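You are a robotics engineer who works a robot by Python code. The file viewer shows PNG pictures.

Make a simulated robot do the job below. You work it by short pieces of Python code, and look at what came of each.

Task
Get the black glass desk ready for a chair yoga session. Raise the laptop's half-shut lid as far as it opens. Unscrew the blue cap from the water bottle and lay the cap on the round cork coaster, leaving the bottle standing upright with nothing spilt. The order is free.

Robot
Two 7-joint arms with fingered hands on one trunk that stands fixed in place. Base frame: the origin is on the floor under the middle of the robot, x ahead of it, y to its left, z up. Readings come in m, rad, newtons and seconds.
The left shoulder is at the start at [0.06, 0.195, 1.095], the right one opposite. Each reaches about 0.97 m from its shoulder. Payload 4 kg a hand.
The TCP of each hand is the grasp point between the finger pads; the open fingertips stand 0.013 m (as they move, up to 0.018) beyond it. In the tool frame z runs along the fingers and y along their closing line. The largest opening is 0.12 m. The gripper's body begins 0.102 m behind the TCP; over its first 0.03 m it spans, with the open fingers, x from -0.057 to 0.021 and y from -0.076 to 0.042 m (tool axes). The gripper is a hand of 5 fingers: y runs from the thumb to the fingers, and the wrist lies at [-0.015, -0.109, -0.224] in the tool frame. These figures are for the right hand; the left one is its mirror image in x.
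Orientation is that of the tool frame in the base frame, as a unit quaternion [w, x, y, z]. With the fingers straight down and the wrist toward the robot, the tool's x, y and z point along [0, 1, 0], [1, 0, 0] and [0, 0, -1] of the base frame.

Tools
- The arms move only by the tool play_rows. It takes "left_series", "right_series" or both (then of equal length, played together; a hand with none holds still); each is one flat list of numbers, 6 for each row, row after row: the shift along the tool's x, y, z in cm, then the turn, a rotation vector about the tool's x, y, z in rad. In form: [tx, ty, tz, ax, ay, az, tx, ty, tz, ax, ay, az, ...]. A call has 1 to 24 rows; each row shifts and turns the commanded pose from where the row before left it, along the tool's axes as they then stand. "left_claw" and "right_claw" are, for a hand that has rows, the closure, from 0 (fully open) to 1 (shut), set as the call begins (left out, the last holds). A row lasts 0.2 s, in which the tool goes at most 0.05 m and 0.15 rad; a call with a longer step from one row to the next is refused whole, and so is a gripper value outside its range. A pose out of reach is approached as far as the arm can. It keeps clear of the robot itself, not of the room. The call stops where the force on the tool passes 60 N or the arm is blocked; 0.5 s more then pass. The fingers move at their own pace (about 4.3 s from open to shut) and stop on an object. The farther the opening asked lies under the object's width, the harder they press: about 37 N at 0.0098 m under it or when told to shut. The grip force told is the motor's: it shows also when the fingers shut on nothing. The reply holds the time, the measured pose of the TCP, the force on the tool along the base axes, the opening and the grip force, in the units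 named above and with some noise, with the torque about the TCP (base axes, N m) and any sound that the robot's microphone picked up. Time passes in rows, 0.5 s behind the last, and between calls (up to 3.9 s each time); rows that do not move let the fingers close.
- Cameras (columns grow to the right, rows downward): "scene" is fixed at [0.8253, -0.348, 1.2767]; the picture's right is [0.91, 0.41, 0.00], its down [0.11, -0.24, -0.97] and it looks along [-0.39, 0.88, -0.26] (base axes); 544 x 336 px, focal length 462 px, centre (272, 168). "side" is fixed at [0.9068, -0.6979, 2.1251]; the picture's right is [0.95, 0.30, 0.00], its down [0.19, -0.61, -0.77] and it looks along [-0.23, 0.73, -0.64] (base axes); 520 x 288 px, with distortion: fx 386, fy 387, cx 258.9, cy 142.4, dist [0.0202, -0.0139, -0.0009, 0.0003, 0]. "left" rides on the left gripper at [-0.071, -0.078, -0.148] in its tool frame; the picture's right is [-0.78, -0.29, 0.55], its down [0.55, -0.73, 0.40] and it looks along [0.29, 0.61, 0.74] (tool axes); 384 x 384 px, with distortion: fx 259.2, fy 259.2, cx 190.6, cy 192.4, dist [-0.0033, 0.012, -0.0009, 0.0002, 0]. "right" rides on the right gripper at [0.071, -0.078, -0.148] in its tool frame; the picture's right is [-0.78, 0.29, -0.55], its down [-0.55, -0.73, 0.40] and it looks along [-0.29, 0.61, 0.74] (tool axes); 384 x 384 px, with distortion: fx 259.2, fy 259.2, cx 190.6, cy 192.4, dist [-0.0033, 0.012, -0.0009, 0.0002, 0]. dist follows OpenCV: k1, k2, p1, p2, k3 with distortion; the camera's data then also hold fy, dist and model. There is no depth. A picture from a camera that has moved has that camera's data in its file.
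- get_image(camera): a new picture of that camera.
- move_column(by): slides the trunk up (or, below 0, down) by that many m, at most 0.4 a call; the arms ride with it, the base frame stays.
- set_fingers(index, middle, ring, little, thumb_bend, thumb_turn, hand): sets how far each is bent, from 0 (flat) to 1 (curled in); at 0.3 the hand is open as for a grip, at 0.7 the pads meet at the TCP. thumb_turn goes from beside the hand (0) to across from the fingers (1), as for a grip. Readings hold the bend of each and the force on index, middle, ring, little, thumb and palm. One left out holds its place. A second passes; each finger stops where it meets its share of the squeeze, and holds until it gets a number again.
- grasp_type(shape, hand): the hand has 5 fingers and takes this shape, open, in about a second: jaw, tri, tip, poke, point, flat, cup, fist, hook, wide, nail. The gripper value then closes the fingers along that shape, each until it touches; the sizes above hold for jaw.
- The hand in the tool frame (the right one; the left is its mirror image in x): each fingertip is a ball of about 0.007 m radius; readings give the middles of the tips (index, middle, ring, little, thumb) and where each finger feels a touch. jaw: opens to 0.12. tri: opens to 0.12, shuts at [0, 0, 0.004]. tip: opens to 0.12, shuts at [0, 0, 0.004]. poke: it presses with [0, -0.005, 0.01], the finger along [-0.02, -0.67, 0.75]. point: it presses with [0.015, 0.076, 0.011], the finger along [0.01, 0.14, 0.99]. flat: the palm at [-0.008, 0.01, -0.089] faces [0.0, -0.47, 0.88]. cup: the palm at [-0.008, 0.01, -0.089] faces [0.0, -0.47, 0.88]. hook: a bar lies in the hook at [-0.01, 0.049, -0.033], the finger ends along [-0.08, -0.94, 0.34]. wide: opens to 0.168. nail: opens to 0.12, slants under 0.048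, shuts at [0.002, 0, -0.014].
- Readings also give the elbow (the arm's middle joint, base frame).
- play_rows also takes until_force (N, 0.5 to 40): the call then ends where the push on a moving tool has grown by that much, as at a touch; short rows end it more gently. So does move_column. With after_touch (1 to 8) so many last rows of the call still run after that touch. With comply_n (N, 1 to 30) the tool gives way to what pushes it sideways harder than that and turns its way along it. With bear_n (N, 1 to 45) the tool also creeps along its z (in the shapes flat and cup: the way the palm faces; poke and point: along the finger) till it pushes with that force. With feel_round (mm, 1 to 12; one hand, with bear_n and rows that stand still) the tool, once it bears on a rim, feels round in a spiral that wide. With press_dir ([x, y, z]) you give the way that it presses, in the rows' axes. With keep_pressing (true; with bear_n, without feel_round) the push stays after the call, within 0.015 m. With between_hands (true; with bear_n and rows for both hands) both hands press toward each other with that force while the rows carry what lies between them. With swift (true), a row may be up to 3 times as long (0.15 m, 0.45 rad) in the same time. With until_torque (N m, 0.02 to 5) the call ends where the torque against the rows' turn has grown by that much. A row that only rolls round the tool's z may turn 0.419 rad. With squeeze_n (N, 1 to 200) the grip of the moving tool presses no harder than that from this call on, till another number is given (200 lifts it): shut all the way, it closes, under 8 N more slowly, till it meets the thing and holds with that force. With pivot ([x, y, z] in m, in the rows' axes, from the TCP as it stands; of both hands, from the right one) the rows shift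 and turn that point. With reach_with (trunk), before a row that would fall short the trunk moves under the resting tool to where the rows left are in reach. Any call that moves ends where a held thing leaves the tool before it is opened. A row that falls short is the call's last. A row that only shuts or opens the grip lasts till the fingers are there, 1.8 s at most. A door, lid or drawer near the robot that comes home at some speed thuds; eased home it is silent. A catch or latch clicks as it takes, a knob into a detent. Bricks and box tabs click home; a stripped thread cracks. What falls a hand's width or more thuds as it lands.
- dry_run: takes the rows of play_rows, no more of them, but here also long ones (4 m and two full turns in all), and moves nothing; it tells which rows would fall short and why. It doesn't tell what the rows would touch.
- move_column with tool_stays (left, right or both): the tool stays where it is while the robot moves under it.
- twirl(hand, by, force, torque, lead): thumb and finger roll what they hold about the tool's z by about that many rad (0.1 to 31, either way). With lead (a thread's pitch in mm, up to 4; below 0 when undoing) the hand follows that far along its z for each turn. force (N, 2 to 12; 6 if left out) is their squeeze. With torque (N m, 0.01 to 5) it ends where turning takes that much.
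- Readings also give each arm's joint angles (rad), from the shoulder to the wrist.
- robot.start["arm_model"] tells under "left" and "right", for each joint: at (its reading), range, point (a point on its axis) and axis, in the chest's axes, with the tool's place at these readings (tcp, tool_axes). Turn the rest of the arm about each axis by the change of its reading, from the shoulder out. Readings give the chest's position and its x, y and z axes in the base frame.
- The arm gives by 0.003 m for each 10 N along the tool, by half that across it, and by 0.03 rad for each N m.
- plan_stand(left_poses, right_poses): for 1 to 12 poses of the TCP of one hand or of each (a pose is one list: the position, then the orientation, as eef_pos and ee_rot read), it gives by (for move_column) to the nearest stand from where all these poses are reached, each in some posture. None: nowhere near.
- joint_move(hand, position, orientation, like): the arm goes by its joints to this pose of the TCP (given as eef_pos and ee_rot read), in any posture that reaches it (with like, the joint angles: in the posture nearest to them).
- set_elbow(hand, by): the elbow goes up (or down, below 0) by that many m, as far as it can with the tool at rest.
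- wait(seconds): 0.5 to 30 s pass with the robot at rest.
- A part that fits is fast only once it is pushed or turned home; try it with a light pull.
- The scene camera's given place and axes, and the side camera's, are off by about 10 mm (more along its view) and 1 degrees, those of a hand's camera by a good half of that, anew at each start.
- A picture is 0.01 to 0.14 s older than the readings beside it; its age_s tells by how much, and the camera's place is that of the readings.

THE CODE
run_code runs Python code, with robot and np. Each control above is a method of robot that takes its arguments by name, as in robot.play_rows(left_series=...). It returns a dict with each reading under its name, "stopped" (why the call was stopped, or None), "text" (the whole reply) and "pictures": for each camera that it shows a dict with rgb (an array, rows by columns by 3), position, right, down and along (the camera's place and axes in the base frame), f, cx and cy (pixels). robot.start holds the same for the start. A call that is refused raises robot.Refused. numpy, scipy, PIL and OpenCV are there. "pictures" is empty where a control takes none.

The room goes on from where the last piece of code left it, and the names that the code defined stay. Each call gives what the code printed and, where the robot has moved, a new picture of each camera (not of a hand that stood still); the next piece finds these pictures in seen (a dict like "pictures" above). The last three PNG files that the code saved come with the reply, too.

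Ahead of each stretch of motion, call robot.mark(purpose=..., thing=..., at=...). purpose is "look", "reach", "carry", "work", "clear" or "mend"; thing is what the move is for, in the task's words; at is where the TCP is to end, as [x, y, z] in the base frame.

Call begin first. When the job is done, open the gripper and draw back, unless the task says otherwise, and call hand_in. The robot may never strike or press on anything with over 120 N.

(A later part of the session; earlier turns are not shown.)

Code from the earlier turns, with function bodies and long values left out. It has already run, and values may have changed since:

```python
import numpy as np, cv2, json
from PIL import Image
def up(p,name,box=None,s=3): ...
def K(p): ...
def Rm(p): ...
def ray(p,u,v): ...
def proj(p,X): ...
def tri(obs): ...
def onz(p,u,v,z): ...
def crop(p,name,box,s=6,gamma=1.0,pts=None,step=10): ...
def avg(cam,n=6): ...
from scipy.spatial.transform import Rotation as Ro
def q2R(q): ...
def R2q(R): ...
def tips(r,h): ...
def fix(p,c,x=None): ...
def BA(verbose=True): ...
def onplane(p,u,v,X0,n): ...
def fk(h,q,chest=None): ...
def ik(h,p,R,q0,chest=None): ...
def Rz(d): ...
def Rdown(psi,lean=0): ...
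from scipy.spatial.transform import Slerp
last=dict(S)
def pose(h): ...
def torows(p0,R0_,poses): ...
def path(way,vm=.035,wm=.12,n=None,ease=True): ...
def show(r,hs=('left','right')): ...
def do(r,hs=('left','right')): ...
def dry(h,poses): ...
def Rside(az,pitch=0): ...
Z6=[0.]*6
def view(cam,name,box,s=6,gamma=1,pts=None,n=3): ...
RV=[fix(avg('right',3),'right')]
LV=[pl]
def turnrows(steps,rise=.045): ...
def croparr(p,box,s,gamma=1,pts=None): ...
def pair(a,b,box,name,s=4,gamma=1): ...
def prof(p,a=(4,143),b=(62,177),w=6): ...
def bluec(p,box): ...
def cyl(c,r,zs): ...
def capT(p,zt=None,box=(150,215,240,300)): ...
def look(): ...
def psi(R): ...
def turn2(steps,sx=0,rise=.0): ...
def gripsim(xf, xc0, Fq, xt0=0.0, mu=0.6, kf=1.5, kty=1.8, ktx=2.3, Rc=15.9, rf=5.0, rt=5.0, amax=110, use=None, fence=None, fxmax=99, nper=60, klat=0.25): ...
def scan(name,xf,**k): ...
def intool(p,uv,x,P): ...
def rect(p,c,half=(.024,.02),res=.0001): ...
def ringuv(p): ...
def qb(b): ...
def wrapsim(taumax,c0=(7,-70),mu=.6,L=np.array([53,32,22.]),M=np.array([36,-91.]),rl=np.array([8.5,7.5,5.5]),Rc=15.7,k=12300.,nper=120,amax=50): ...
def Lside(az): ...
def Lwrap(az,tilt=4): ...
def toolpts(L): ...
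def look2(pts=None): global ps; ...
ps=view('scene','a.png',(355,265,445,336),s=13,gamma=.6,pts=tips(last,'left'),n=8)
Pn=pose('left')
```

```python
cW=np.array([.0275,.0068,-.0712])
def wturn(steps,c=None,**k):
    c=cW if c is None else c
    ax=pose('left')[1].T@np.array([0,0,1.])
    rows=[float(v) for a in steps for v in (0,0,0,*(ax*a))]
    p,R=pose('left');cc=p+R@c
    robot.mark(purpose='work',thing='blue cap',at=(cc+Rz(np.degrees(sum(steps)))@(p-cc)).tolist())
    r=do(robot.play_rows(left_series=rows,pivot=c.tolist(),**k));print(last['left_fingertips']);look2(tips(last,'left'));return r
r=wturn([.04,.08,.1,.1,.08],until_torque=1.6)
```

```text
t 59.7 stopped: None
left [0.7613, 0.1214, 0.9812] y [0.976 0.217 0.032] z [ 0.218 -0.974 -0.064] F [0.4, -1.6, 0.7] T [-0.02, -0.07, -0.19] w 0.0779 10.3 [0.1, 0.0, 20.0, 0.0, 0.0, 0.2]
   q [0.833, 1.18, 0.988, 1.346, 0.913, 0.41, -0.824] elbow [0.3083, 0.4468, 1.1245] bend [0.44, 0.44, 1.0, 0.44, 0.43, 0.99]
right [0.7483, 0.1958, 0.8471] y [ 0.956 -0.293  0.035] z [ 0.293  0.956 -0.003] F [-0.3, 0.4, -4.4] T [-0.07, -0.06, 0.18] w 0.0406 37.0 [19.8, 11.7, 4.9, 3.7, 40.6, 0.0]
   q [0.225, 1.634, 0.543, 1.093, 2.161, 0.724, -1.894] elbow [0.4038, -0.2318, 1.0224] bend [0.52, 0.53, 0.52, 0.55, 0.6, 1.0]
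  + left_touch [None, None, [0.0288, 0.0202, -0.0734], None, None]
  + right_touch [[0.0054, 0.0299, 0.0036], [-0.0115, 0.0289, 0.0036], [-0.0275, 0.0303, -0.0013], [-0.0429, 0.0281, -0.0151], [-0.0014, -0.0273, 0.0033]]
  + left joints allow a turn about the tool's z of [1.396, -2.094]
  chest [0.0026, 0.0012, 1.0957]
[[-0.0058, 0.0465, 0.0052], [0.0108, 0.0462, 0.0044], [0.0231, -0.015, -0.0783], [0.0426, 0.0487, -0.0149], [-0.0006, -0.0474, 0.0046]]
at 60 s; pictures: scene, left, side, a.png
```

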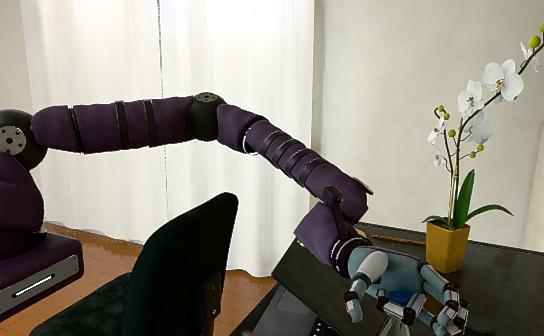

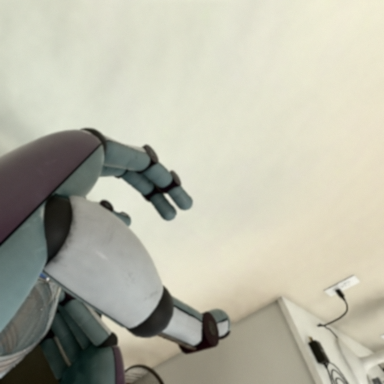

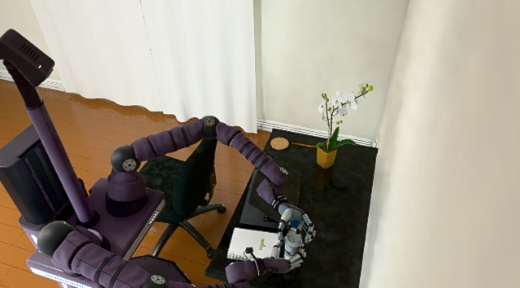

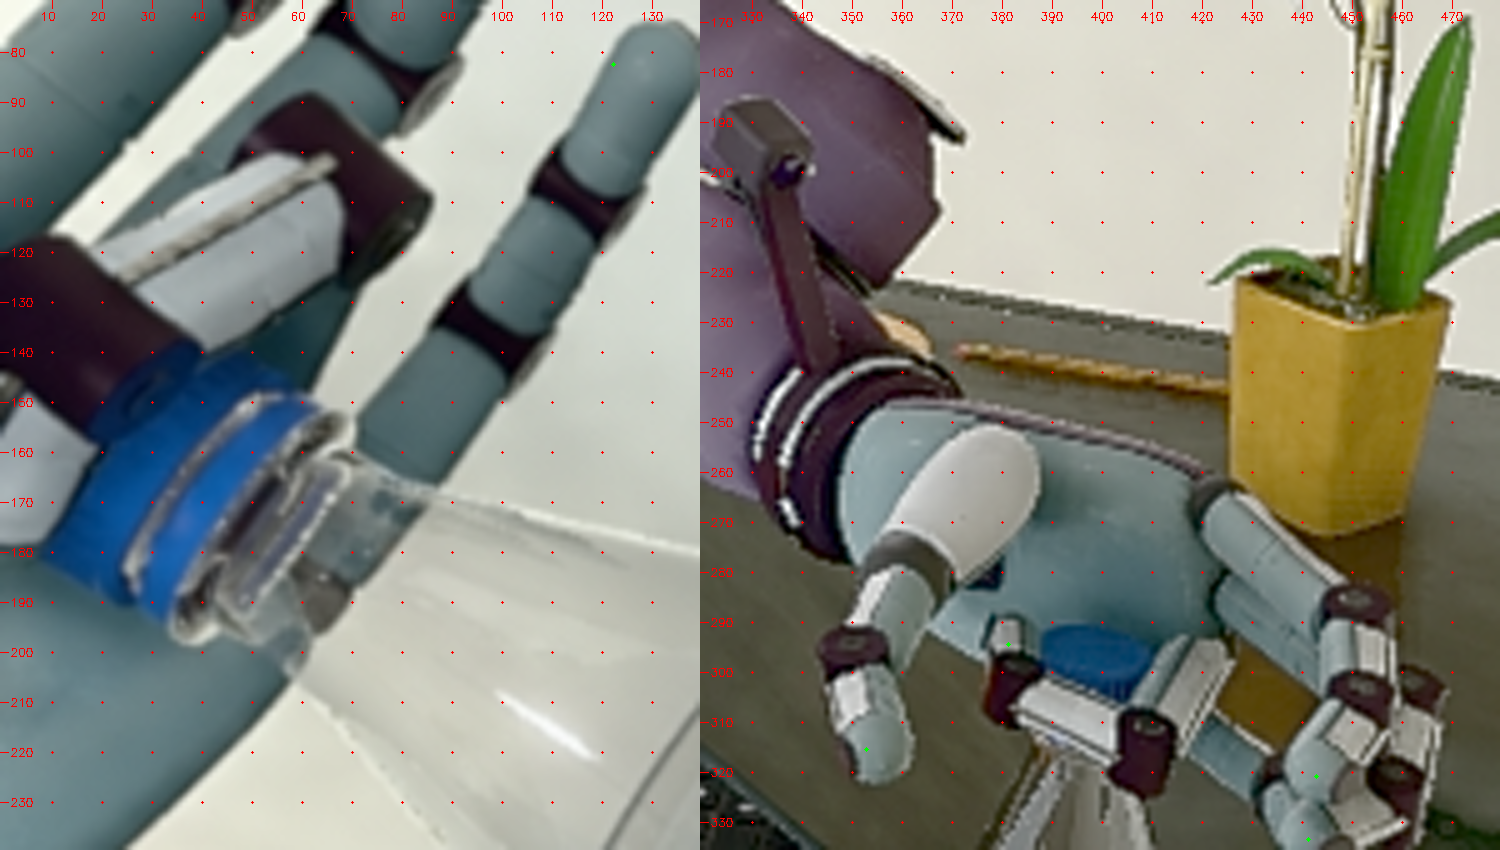

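```python
def Lw(az,roll=10,pitch=2):
    R=Lside(az);R=Ro.from_rotvec(np.cross(R[:,1],[0,0,1.])*np.radians(roll)).as_matrix()@R
    return Ro.from_rotvec(np.cross(R[:,2],[0,0,-1.])*np.radians(pitch)).as_matrix()@R
# cap centre in the left hand's own terms, from the free-standing measurement
CC=np.array([.7525,.1942,.958])
cL=np.array([.0408,.003,-.078]);R1=Lw(-102);g=CC-R1@cL
robot.mark(purpose='mend',thing='blue cap',at=g.tolist())
r=do(robot.grasp_type(shape='hook',hand='left'),['left']);print(last['left_fingertips'])
look2(tips(last,'left'))
```

```text
t 61.3 stopped: None
left [0.7624, 0.1213, 0.9819] y [0.975 0.221 0.028] z [ 0.222 -0.973 -0.06 ] F [0.2, 0.0, -0.2] T [0.01, -0.03, -0.01] w 0.0402 0.0 [0.0, 0.1, 0.0, 0.0, 0.0, 0.0]
   q [0.84, 1.183, 0.995, 1.351, 0.918, 0.401, -0.834] elbow [0.3066, 0.4496, 1.1231] bend [0.57, 0.5, 0.53, 0.61, 0.36, 0.17]
  + right_touch [[0.0049, 0.0311, 0.0034], [-0.01, 0.029, 0.0039], [-0.0275, 0.0303, -0.0016], [-0.0435, 0.029, -0.0154], [-0.0007, -0.0267, 0.0026]]
  chest [0.0026, 0.0012, 1.0957]
[[-0.0071, 0.0381, -0.0172], [0.0099, 0.0421, -0.0093], [0.0281, 0.0382, -0.0129], [0.0476, 0.029, -0.0297], [-0.0562, 0.0666, -0.0489]]
at 61 s; pictures: scene, left, side, a.png
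```

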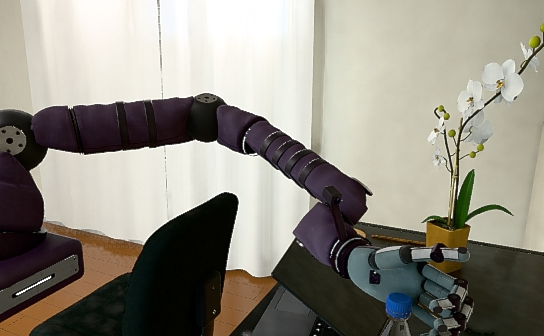

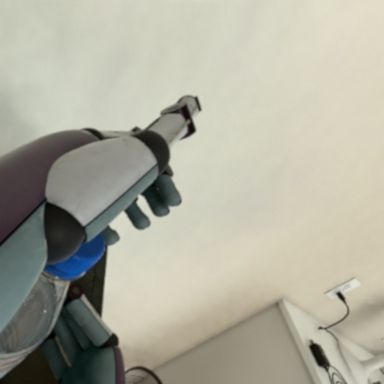

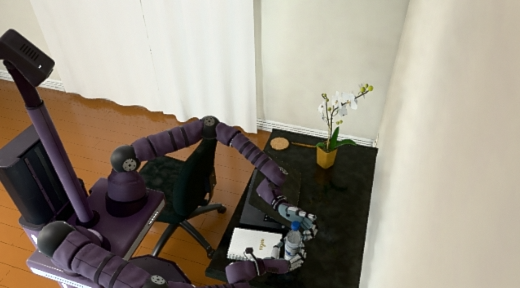

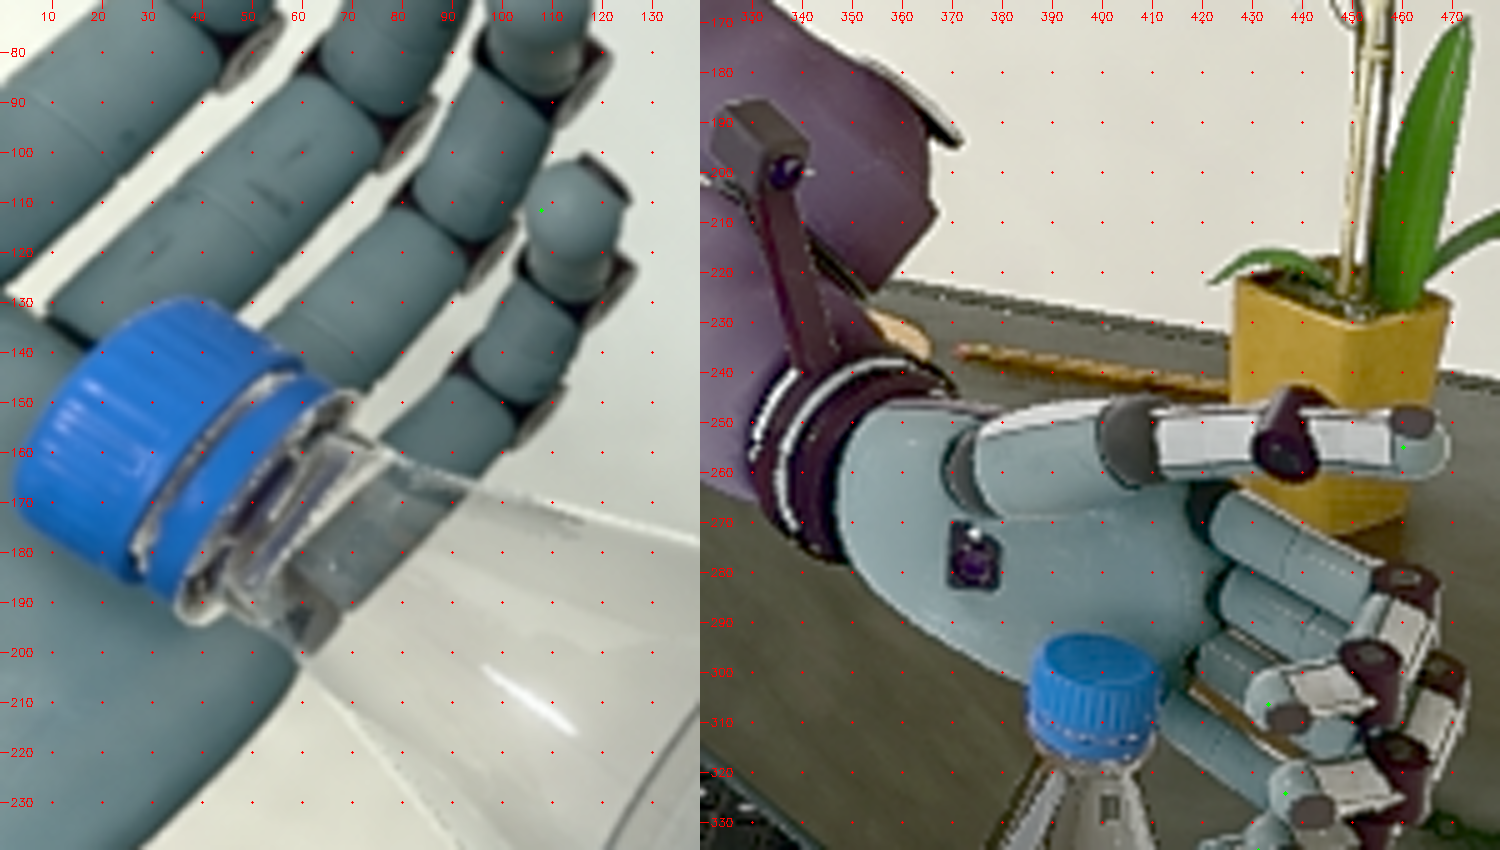

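```python
Pn=pose('left')
tl=lambda X:np.round(1000*Pn[1].T@(X-Pn[0]),1)
for nm,a,b in [('litMCP',(410,305),(55,192)),('midMCP',(421.5,284),(9,138)),('cap',(398.5,305),(29,157))]:
    X,e=tri([(ps,*a),(RV[-1],*b)]);print(nm,tl(X),e,X)
cL=np.array([.0422,.002,-.078]);R1=Lw(-102);g=CC-R1@cL
p,R=Pn;c_a=R.T@(CC-p);print(c_a)
sl=Slerp([0,1],Ro.from_matrix([R,R1]));u=[.08,.25,.5,.75,.92,1]
pp=[(CC-sl(s).as_matrix()@((1-s)*c_a+s*cL),sl(s).as_matrix()) for s in u]
r=do(robot.play_rows(left_series=torows(p,R,pp),until_force=3));print(g,last['left_fingertips'])
look2(tips(last,'left'))
Image.fromarray(croparr(LV[-1],(0,170,170,340),5,.7,proj(LV[-1],tips(last,'left')))).save('b.png')
```

```text
litMCP [ 50.   23.8 -96.7] [array([0.9, 2.1]), array([-4.7,  0.5])] [0.7649 0.2239 0.9385]
midMCP [  9.7  33.8 -87.5] [array([0.4, 0.7]), array([-1.9,  0. ])] [0.7761 0.2145 0.9784]
cap [ 32.1   5.9 -71.8] [array([-0., -0.]), array([ 0., -0.])] [0.7526 0.1945 0.9544]
[ 0.0284  0.0058 -0.0717]
t 63.5 stopped: None
left [0.7267, 0.1191, 0.996] y [ 0.961 -0.214  0.174] z [-0.21  -0.977 -0.039] F [-1.2, 0.1, -0.2] T [0.02, -0.01, -0.01] w 0.0403 0.0 [0.0, 0.0, 0.0, 0.0, 0.0, 0.0]
   q [0.663, 1.23, 0.866, 0.99, 0.625, 1.012, -0.557] elbow [0.3472, 0.4008, 1.1245] bend [0.57, 0.51, 0.56, 0.65, 0.36, 0.14]
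right [0.7497, 0.1937, 0.8479] y [ 0.954 -0.299  0.03 ] z [0.299 0.954 0.001] F [-0.2, 0.0, -3.3] T [0.01, 0.01, 0.0] w 0.0405 36.7 [20.1, 11.0, 4.3, 2.6, 38.8, 0.0]
   q [0.229, 1.635, 0.546, 1.096, 2.171, 0.728, -1.901] elbow [0.4073, -0.2316, 1.0247] bend [0.52, 0.53, 0.52, 0.56, 0.6, 1.0]
  + right_touch [[0.006, 0.0303, 0.0036], [-0.0102, 0.0293, 0.0044], [-0.0276, 0.0297, -0.0008], [-0.0442, 0.0272, -0.0143], [-0.0003, -0.0274, 0.0033]]
  + left joints allow a turn about the tool's z of [0.698, -1.745]
  chest [0.0028, 0.0012, 1.0957]
[0.7269 0.1185 0.9965] [[-0.0071, 0.0381, -0.0172], [0.0105, 0.0416, -0.009], [0.028, 0.0346, -0.0161], [0.0472, 0.0249, -0.033], [-0.0551, 0.0672, -0.0474]]
at 63 s; pictures: scene, left, side, a.png, b.png
```

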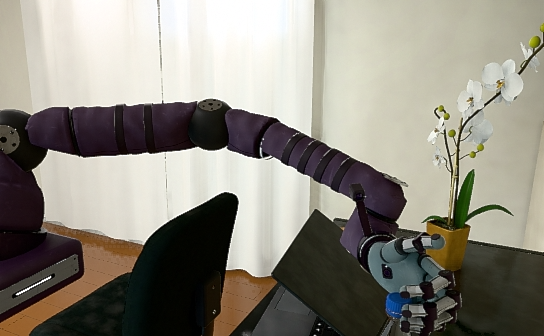

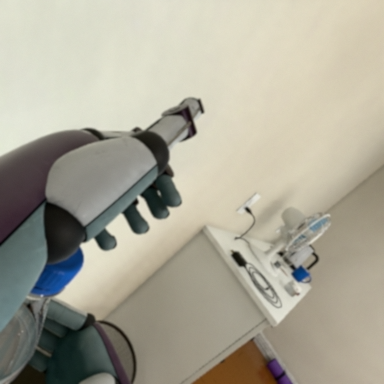

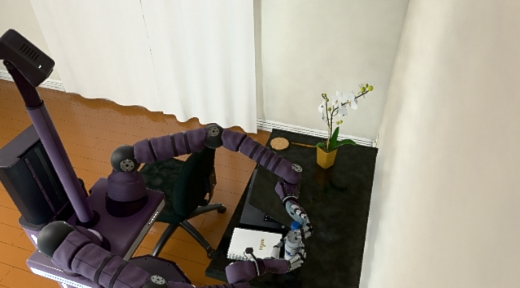

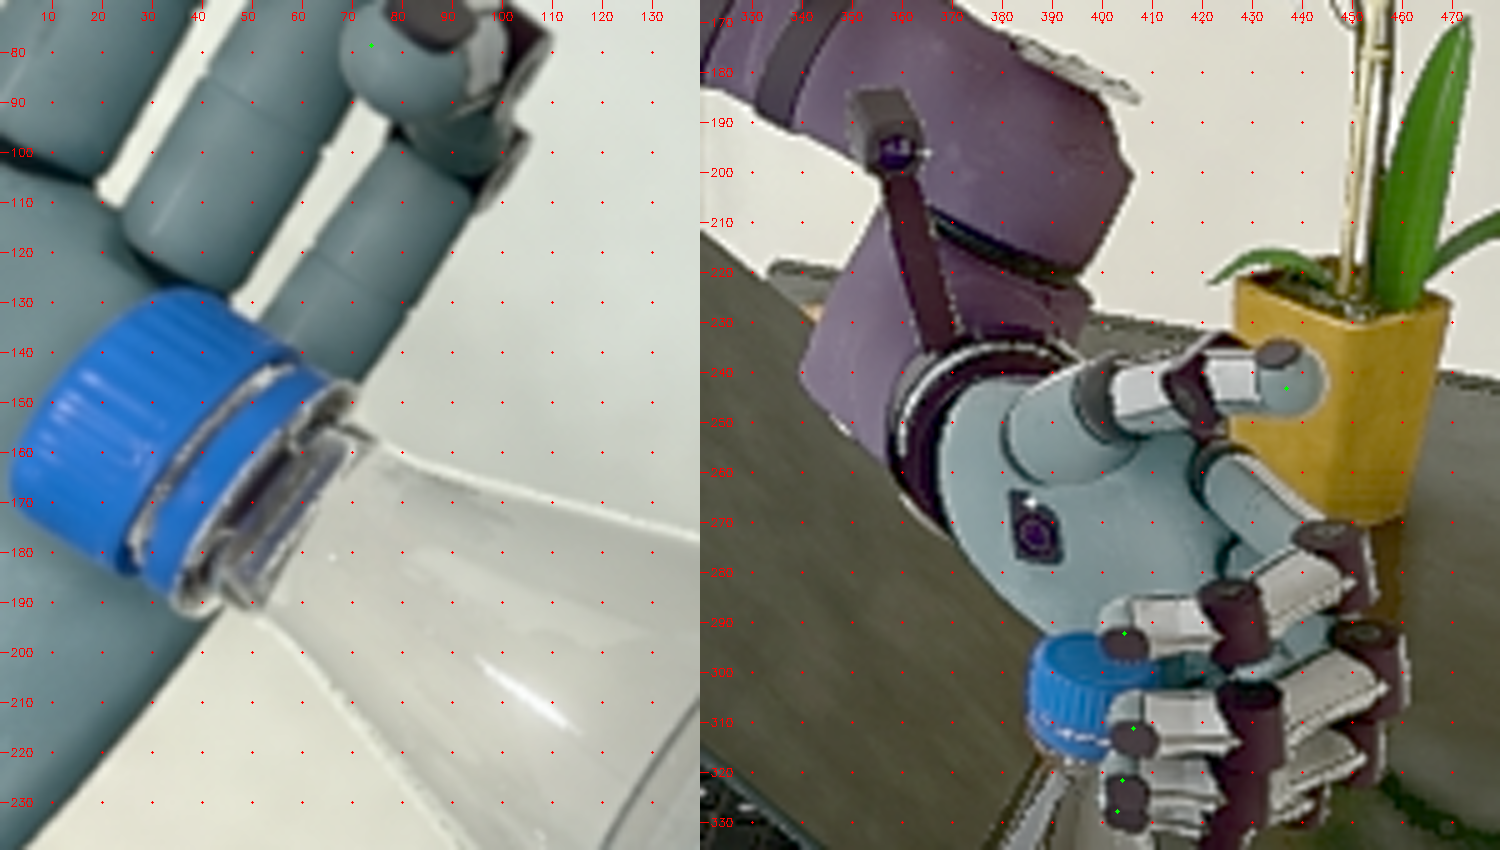

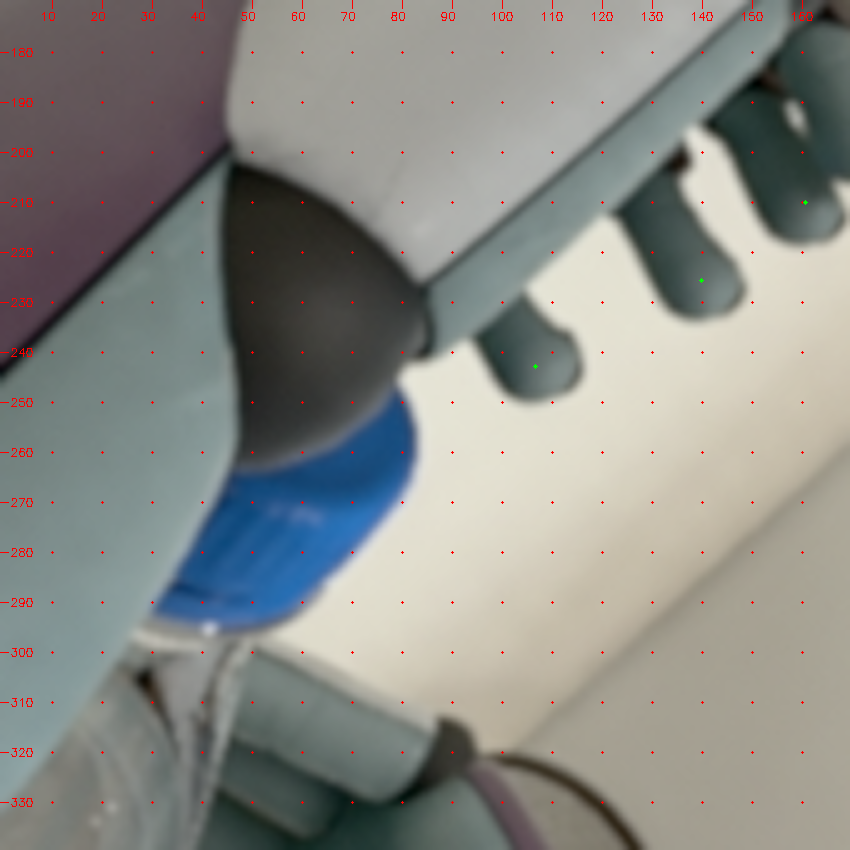

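```python
robot.mark(purpose='reach',thing='blue cap',at=toolpts([-.0012,.003,.0072]).tolist())
r=do(robot.play_rows(left_series=[-.03,.075,.18,0,0,0]*4,until_force=1.5),['left'])
r=do(robot.play_rows(left_series=Z6*16,left_claw=1,squeeze_n=200));print(last['left_fingertips'])
look2(tips(last,'left'))
Image.fromarray(croparr(LV[-1],(0,170,170,340),5,.7,proj(LV[-1],tips(last,'left')))).save('b.png')
```

```text
t 64.8 stopped: None
left [0.728, 0.1117, 0.9971] y [ 0.961 -0.214  0.174] z [-0.21  -0.977 -0.039] F [0.2, 0.7, 0.1] T [0.0, -0.03, 0.0] w 0.0403 0.0 [0.1, 0.0, 0.1, 0.0, 0.1, 0.7]
   q [0.656, 1.229, 0.867, 0.997, 0.628, 0.998, -0.56] elbow [0.3467, 0.4031, 1.123] bend [0.57, 0.51, 0.56, 0.65, 0.36, 0.14]
  + right_touch [[0.0057, 0.0308, 0.0044], [-0.0111, 0.029, 0.0038], [-0.0267, 0.0298, -0.0005], [-0.0424, 0.0271, -0.0139], [0.0004, -0.0273, 0.003]]
  + left joints allow a turn about the tool's z of [0.698, -1.745]
  chest [0.0028, 0.0011, 1.0957]
t 69.8 stopped: None
left [0.7281, 0.1115, 0.9971] y [ 0.962 -0.211  0.173] z [-0.207 -0.978 -0.037] F [0.6, 0.0, -0.3] T [-0.03, -0.03, -0.01] w 0.0025 36.2 [0.0, 0.1, 0.0, 5.0, 0.1, 4.8]
   q [0.654, 1.23, 0.867, 0.995, 0.628, 1.0, -0.56] elbow [0.3462, 0.3976, 1.1219] bend [1.0, 1.0, 1.0, 0.88, 0.72, 0.14]
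right [0.7496, 0.1937, 0.848] y [ 0.953 -0.3    0.032] z [0.301 0.954 0.001] F [-0.5, 0.4, -3.7] T [0.07, -0.08, -0.05] w 0.0406 36.8 [20.0, 11.0, 4.1, 3.0, 40.0, 0.0]
   q [0.229, 1.635, 0.546, 1.096, 2.171, 0.73, -1.902] elbow [0.4073, -0.2316, 1.0247] bend [0.52, 0.53, 0.52, 0.56, 0.6, 1.0]
  + left_mean force [0.5, 0.07, 0.07]
  + left_touch [None, None, None, [0.0437, -0.0014, -0.0667], None]
  + right_mean force [-0.58, -0.12, -3.96]
  + right_touch [[0.0054, 0.0291, 0.0043], [-0.011, 0.0288, 0.004], [-0.0268, 0.0301, -0.0007], [-0.0428, 0.0263, -0.0142], [-0.0007, -0.0278, 0.0029]]
  + left joints allow a turn about the tool's z of [0.698, -1.745]
  chest [0.0028, 0.0012, 1.0957]
[[-0.0062, -0.0019, -0.0779], [0.0107, -0.0047, -0.0819], [0.0267, -0.0057, -0.0853], [0.0426, 0.0, -0.0629], [-0.0454, 0.071, -0.0493]]
at 70 s; pictures: scene, left, side, a.png, b.png
```

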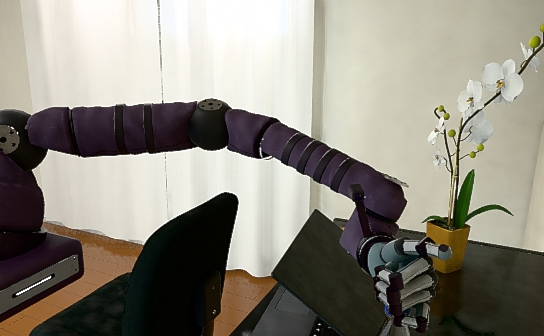

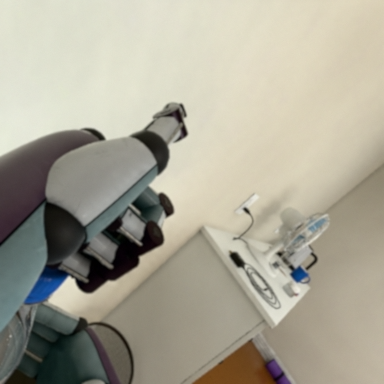

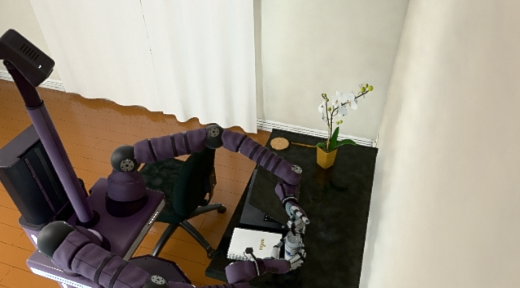

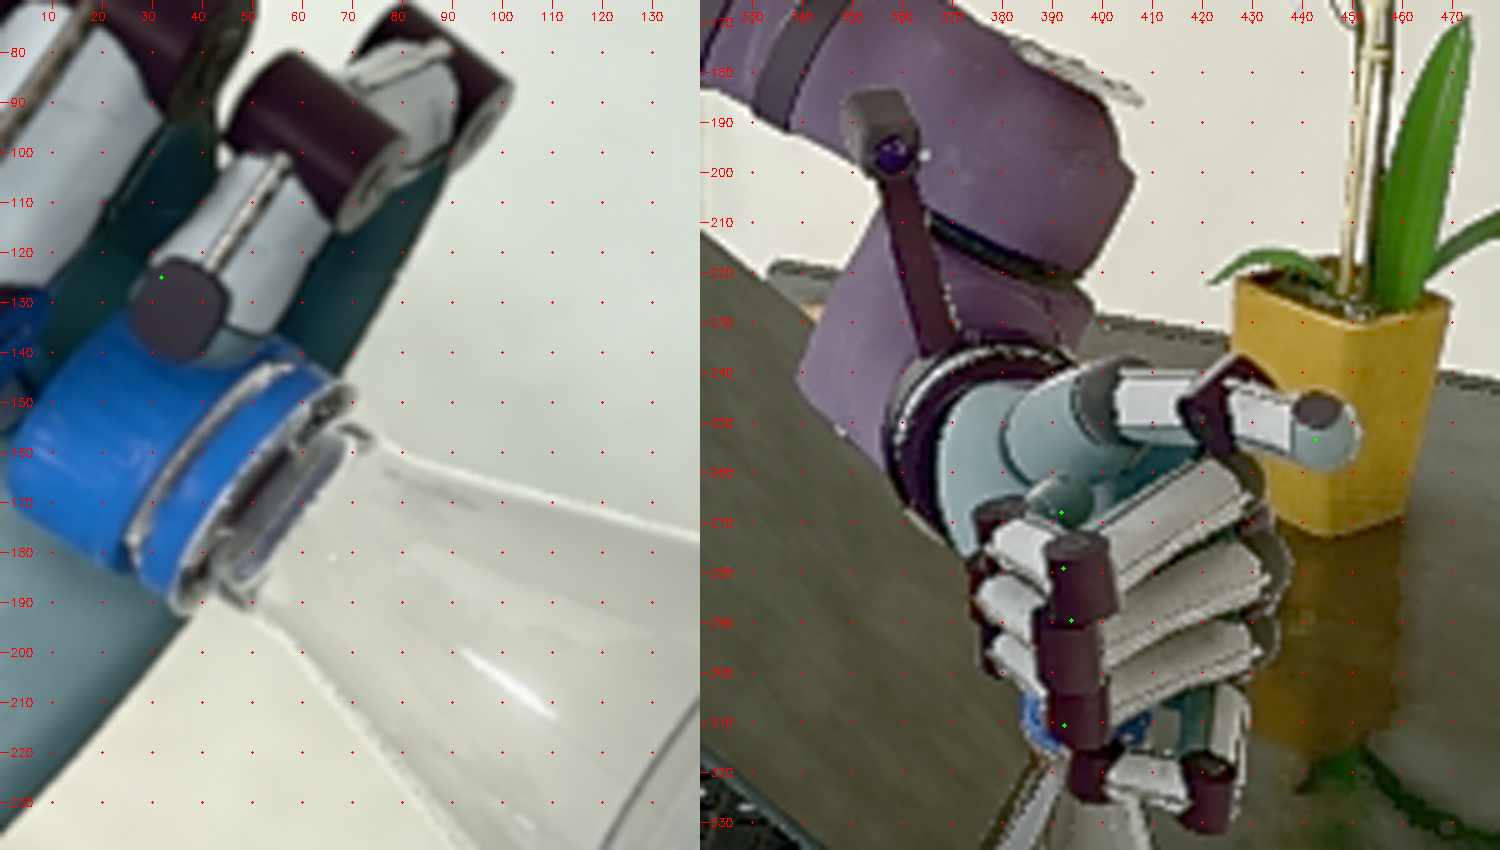

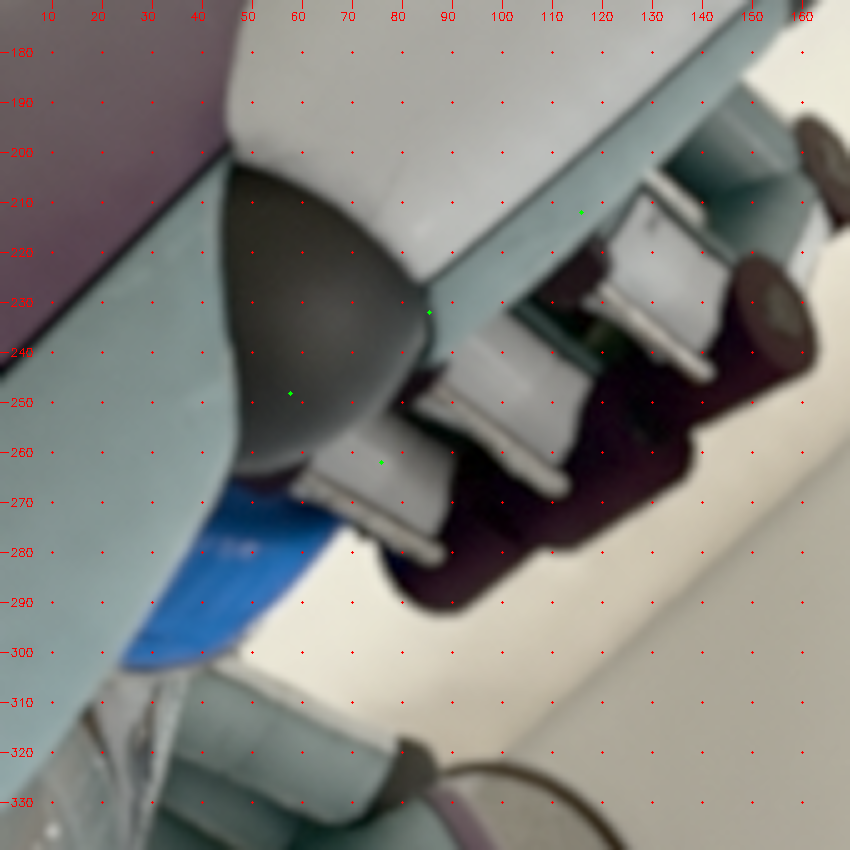

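```python
r=do(robot.set_fingers(little=1.0,hand='left'),['left']);print(last['left_fingertips'])
r=do(robot.wait(seconds=1.0));print(last['left_fingertips'])
look2(tips(last,'left'))
```

```text
t 70.8 stopped: None
left [0.7282, 0.1116, 0.9969] y [ 0.962 -0.21   0.175] z [-0.207 -0.978 -0.036] F [1.1, 0.3, 0.1] T [-0.06, -0.02, -0.02] w 0.0738 8.9 [0.0, 0.0, 0.0, 8.8, 0.0, 9.1]
   q [0.654, 1.232, 0.869, 0.993, 0.628, 1.002, -0.56] elbow [0.3462, 0.3976, 1.1219] bend [1.0, 1.0, 1.0, 0.89, 0.72, 0.14]
  + left_mean force [1.31, -0.51, -0.26]
  + left_touch [None, None, None, [0.041, -0.0033, -0.0679], None]
  + right_mean force [-1.31, -0.25, -3.24]
  + right_touch [[0.0065, 0.0289, 0.0034], [-0.0112, 0.029, 0.0035], [-0.0264, 0.0298, -0.0014], [-0.0427, 0.0268, -0.0139], [-0.0005, -0.0278, 0.0029]]
  chest [0.0028, 0.0012, 1.0957]
[[-0.0072, -0.004, -0.0803], [0.0096, -0.0055, -0.0837], [0.0261, -0.007, -0.0864], [0.0407, -0.0044, -0.0647], [-0.0454, 0.071, -0.0493]]
t 71.8 stopped: None
left [0.7282, 0.1116, 0.9969] y [ 0.962 -0.211  0.173] z [-0.207 -0.978 -0.037] F [2.2, 0.8, -1.0] T [-0.1, -0.02, -0.01] w 0.0738 9.4 [0.1, 0.0, 0.0, 8.8, 0.1, 9.2]
   q [0.654, 1.232, 0.869, 0.993, 0.628, 1.002, -0.56] elbow [0.3462, 0.3976, 1.1219] bend [1.0, 1.0, 1.0, 0.89, 0.72, 0.14]
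right [0.7498, 0.1939, 0.8483] y [ 0.953 -0.3    0.033] z [ 0.3    0.954 -0.001] F [-1.3, -1.3, -2.0] T [-0.02, -0.17, -0.09] w 0.0407 36.6 [19.8, 10.8, 4.0, 3.1, 40.9, 0.1]
   q [0.229, 1.635, 0.546, 1.096, 2.175, 0.731, -1.909] elbow [0.4073, -0.2316, 1.0247] bend [0.52, 0.53, 0.52, 0.56, 0.6, 1.0]
  + left_mean force [1.28, 0.08, 0.14]
  + left_touch [None, None, None, [0.041, -0.0034, -0.0677], None]
  + right_mean force [-1.5, 0.04, -2.68]
  + right_touch [[0.0065, 0.029, 0.0038], [-0.0105, 0.0293, 0.0042], [-0.027, 0.0291, -0.0008], [-0.0421, 0.0268, -0.013], [-0.0004, -0.0281, 0.0031]]
  chest [0.0028, 0.0012, 1.0957]
[[-0.0072, -0.004, -0.0803], [0.0096, -0.0055, -0.0837], [0.0261, -0.007, -0.0864], [0.0407, -0.0044, -0.0647], [-0.0454, 0.071, -0.0493]]
at 72 s; pictures: scene, left, side, a.png
```

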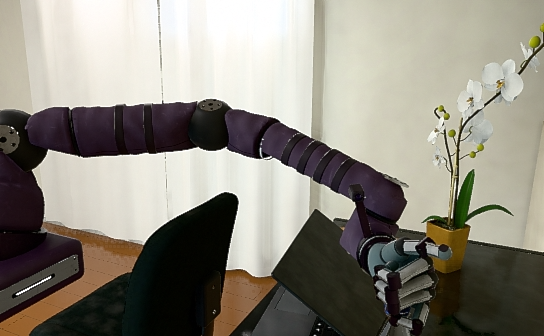

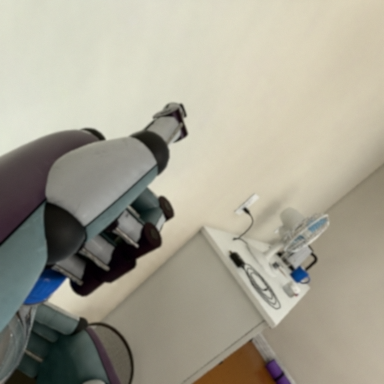

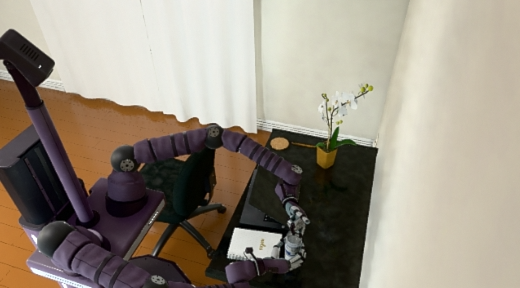

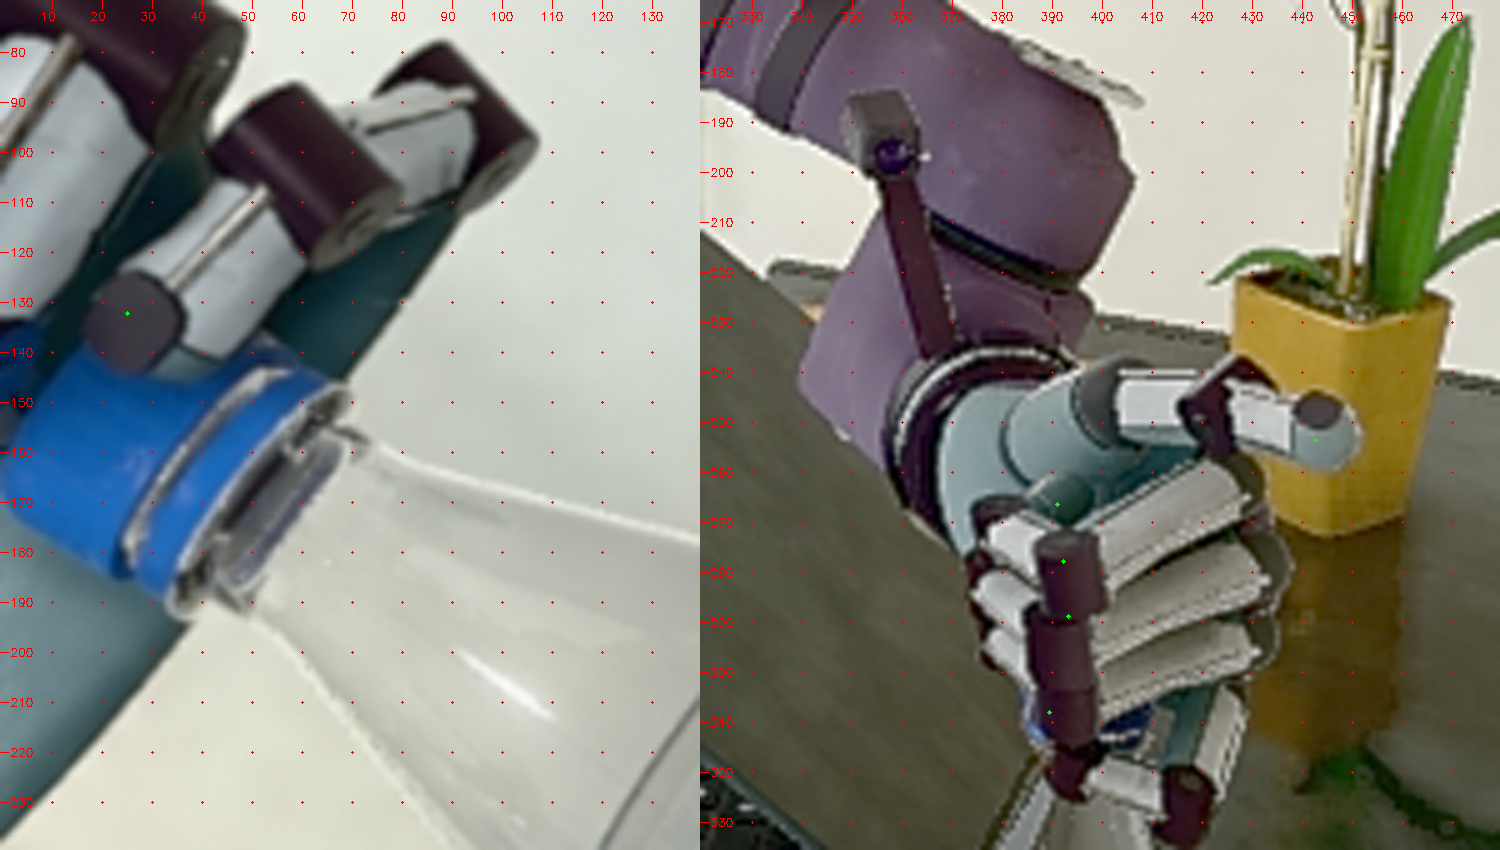

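```python
robot.mark(purpose='mend',thing='blue cap',at=pose('left')[0].tolist())
r=do(robot.grasp_type(shape='tip',hand='left'));print(last['left_fingertips'])
look2(tips(last,'left'))
```

```text
t 72.7 stopped: None
left [0.7288, 0.1107, 0.9962] y [ 0.962 -0.208  0.177] z [-0.205 -0.978 -0.036] F [2.7, -0.5, -1.9] T [-0.14, -0.11, 0.13] w 0.1092 0.2 [0.0, 0.1, 0.1, 18.4, 0.0, 17.5]
   q [0.656, 1.232, 0.869, 0.995, 0.63, 0.998, -0.565] elbow [0.3474, 0.3997, 1.1169] bend [0.34, 0.94, 0.97, 0.92, 0.34, 0.93]
right [0.7507, 0.195, 0.8472] y [ 0.952 -0.304  0.038] z [ 0.304  0.953 -0.   ] F [-2.8, 0.5, -1.6] T [-0.16, -0.24, -0.36] w 0.0398 37.0 [19.2, 10.8, 3.8, 3.6, 42.9, 0.0]
   q [0.229, 1.637, 0.546, 1.1, 2.185, 0.735, -1.922] elbow [0.4073, -0.2316, 1.0247] bend [0.53, 0.53, 0.52, 0.56, 0.6, 1.0]
  + left_touch [None, None, None, [0.0385, -0.0087, -0.0696], None]
  + right_touch [[0.0074, 0.0292, 0.0045], [-0.0113, 0.0292, 0.004], [-0.0272, 0.0297, -0.0012], [-0.0417, 0.0278, -0.0134], [0.0001, -0.0271, 0.0034]]
  chest [0.0028, 0.0012, 1.0957]
[[0.0003, 0.0611, 0.0052], [0.0084, -0.0074, -0.0562], [0.0238, -0.0109, -0.0699], [0.0387, -0.0084, -0.0655], [-0.0094, -0.0599, 0.0033]]
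at 73 s; pictures: scene, left, side, a.png
```

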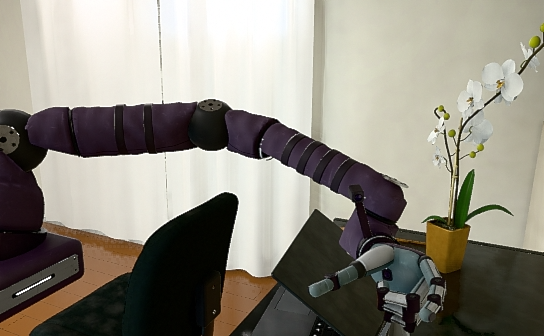

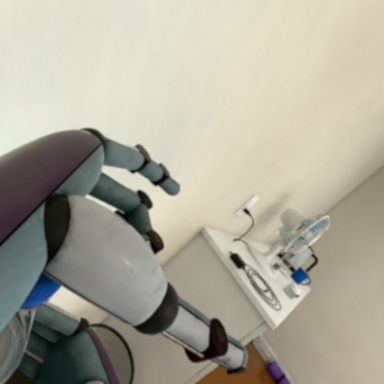

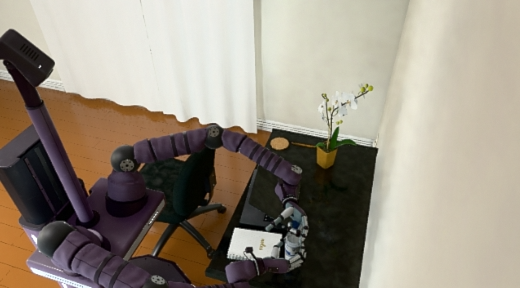

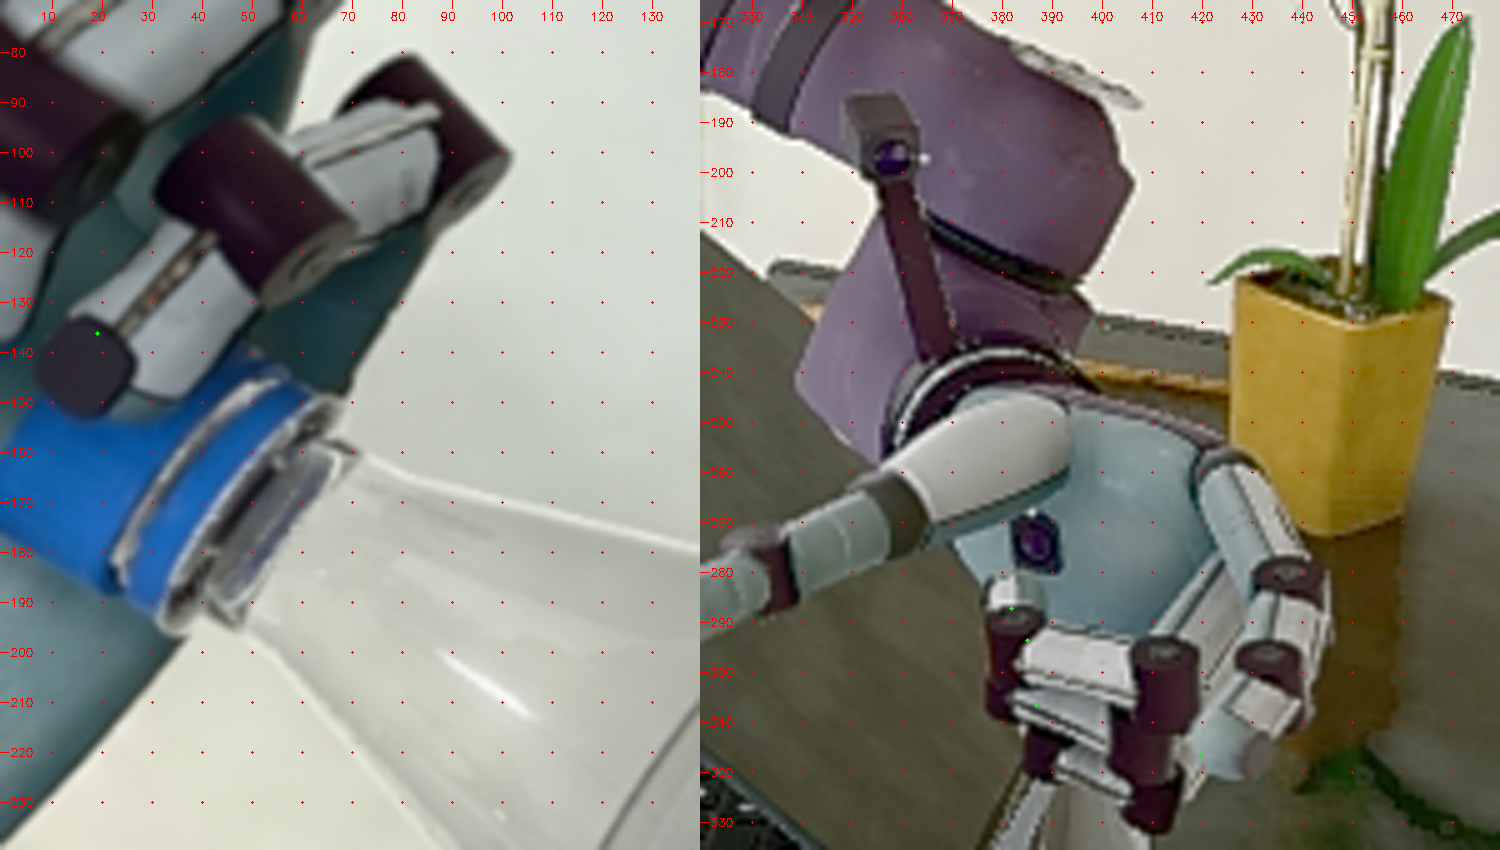

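```python
robot.mark(purpose='mend',thing='blue cap',at=toolpts([.0005,-.006,-.003]).tolist())
r=do(robot.set_fingers(little=.8,hand='left'),['left']);print(last['left_fingertips'])
r=do(robot.play_rows(left_series=[.025,-.3,-.13,0,0,0]*2),['left'])
r=do(robot.grasp_type(shape='tip',hand='left'));print(last['left_fingertips'])
look2(tips(last,'left'))
```

```text
t 74.4 stopped: None
left [0.7293, 0.1112, 0.9981] y [ 0.961 -0.213  0.175] z [-0.209 -0.977 -0.038] F [-0.3, 0.9, 0.3] T [-0.02, -0.02, -0.03] w 0.1181 0.5 [0.0, 0.0, 0.0, 0.0, 0.1, 0.5]
   q [0.654, 1.229, 0.867, 0.995, 0.628, 1.0, -0.559] elbow [0.3458, 0.4026, 1.12] bend [0.3, 0.93, 0.95, 0.82, 0.35, 0.99]
  + left_mean force [0.82, 0.34, -0.11]
  + right_mean force [-0.85, -0.1, -3.76]
  + right_touch [[0.0078, 0.0284, 0.0041], [-0.0111, 0.0292, 0.003], [-0.027, 0.0304, -0.0003], [-0.0423, 0.0269, -0.0143], [-0.0005, -0.0274, 0.0032]]
  chest [0.0028, 0.0012, 1.0957]
[[-0.0005, 0.066, 0.0055], [0.0081, -0.0073, -0.0557], [0.0238, -0.0101, -0.066], [0.0398, -0.0128, -0.0405], [0.0001, -0.0671, 0.0009]]
t 75.2 stopped: None
left [0.7228, 0.1145, 0.9956] y [ 0.961 -0.213  0.175] z [-0.209 -0.977 -0.038] F [0.8, -0.4, 0.5] T [0.02, -0.01, -0.05] w 0.1181 0.6 [0.0, 0.0, 0.0, 0.1, 0.1, 0.4]
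   q [0.672, 1.222, 0.867, 1.019, 0.632, 0.998, -0.571] elbow [0.3449, 0.4057, 1.1215] bend [0.3, 0.93, 0.95, 0.8, 0.35, 0.99]
  + right_touch [[0.0055, 0.0291, 0.0035], [-0.0114, 0.0294, 0.0038], [-0.0279, 0.029, -0.001], [-0.0435, 0.027, -0.0145], [-0.0003, -0.0277, 0.0034]]
  + left joints allow a turn about the tool's z of [0.698, -1.745]
  chest [0.0027, 0.0012, 1.0957]
t 76.2 stopped: None
left [0.723, 0.1143, 0.9955] y [ 0.961 -0.214  0.176] z [-0.21  -0.977 -0.037] F [2.0, -0.3, -1.2] T [-0.06, -0.13, -0.08] w 0.1126 0.0 [0.0, 0.1, 0.0, 31.0, 0.0, 11.1]
   q [0.67, 1.223, 0.869, 1.016, 0.632, 1.0, -0.572] elbow [0.3449, 0.4057, 1.1215] bend [0.3, 0.93, 0.95, 0.95, 0.35, 0.99]
right [0.7503, 0.1952, 0.8469] y [ 0.954 -0.298  0.032] z [0.298 0.954 0.001] F [-1.6, 0.6, -3.5] T [-0.05, -0.05, -0.07] w 0.0399 37.0 [21.4, 10.1, 3.5, 2.8, 41.2, 0.0]
   q [0.227, 1.635, 0.546, 1.098, 2.175, 0.728, -1.906] elbow [0.4073, -0.2316, 1.0247] bend [0.53, 0.53, 0.53, 0.56, 0.6, 1.0]
  + left_touch [None, None, None, [0.0362, -0.0089, -0.0728], None]
  + right_touch [[0.005, 0.0287, 0.0039], [-0.0106, 0.0287, 0.0043], [-0.0276, 0.0292, -0.001], [-0.0416, 0.0272, -0.0148], [-0.0001, -0.0271, 0.0024]]
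  chest [0.0027, 0.0012, 1.0957]
[[-0.0005, 0.066, 0.0055], [0.0081, -0.0073, -0.0557], [0.0238, -0.0101, -0.066], [0.0371, -0.0115, -0.0708], [0.0001, -0.0671, 0.0009]]
at 76 s; pictures: scene, left, side, a.png
```

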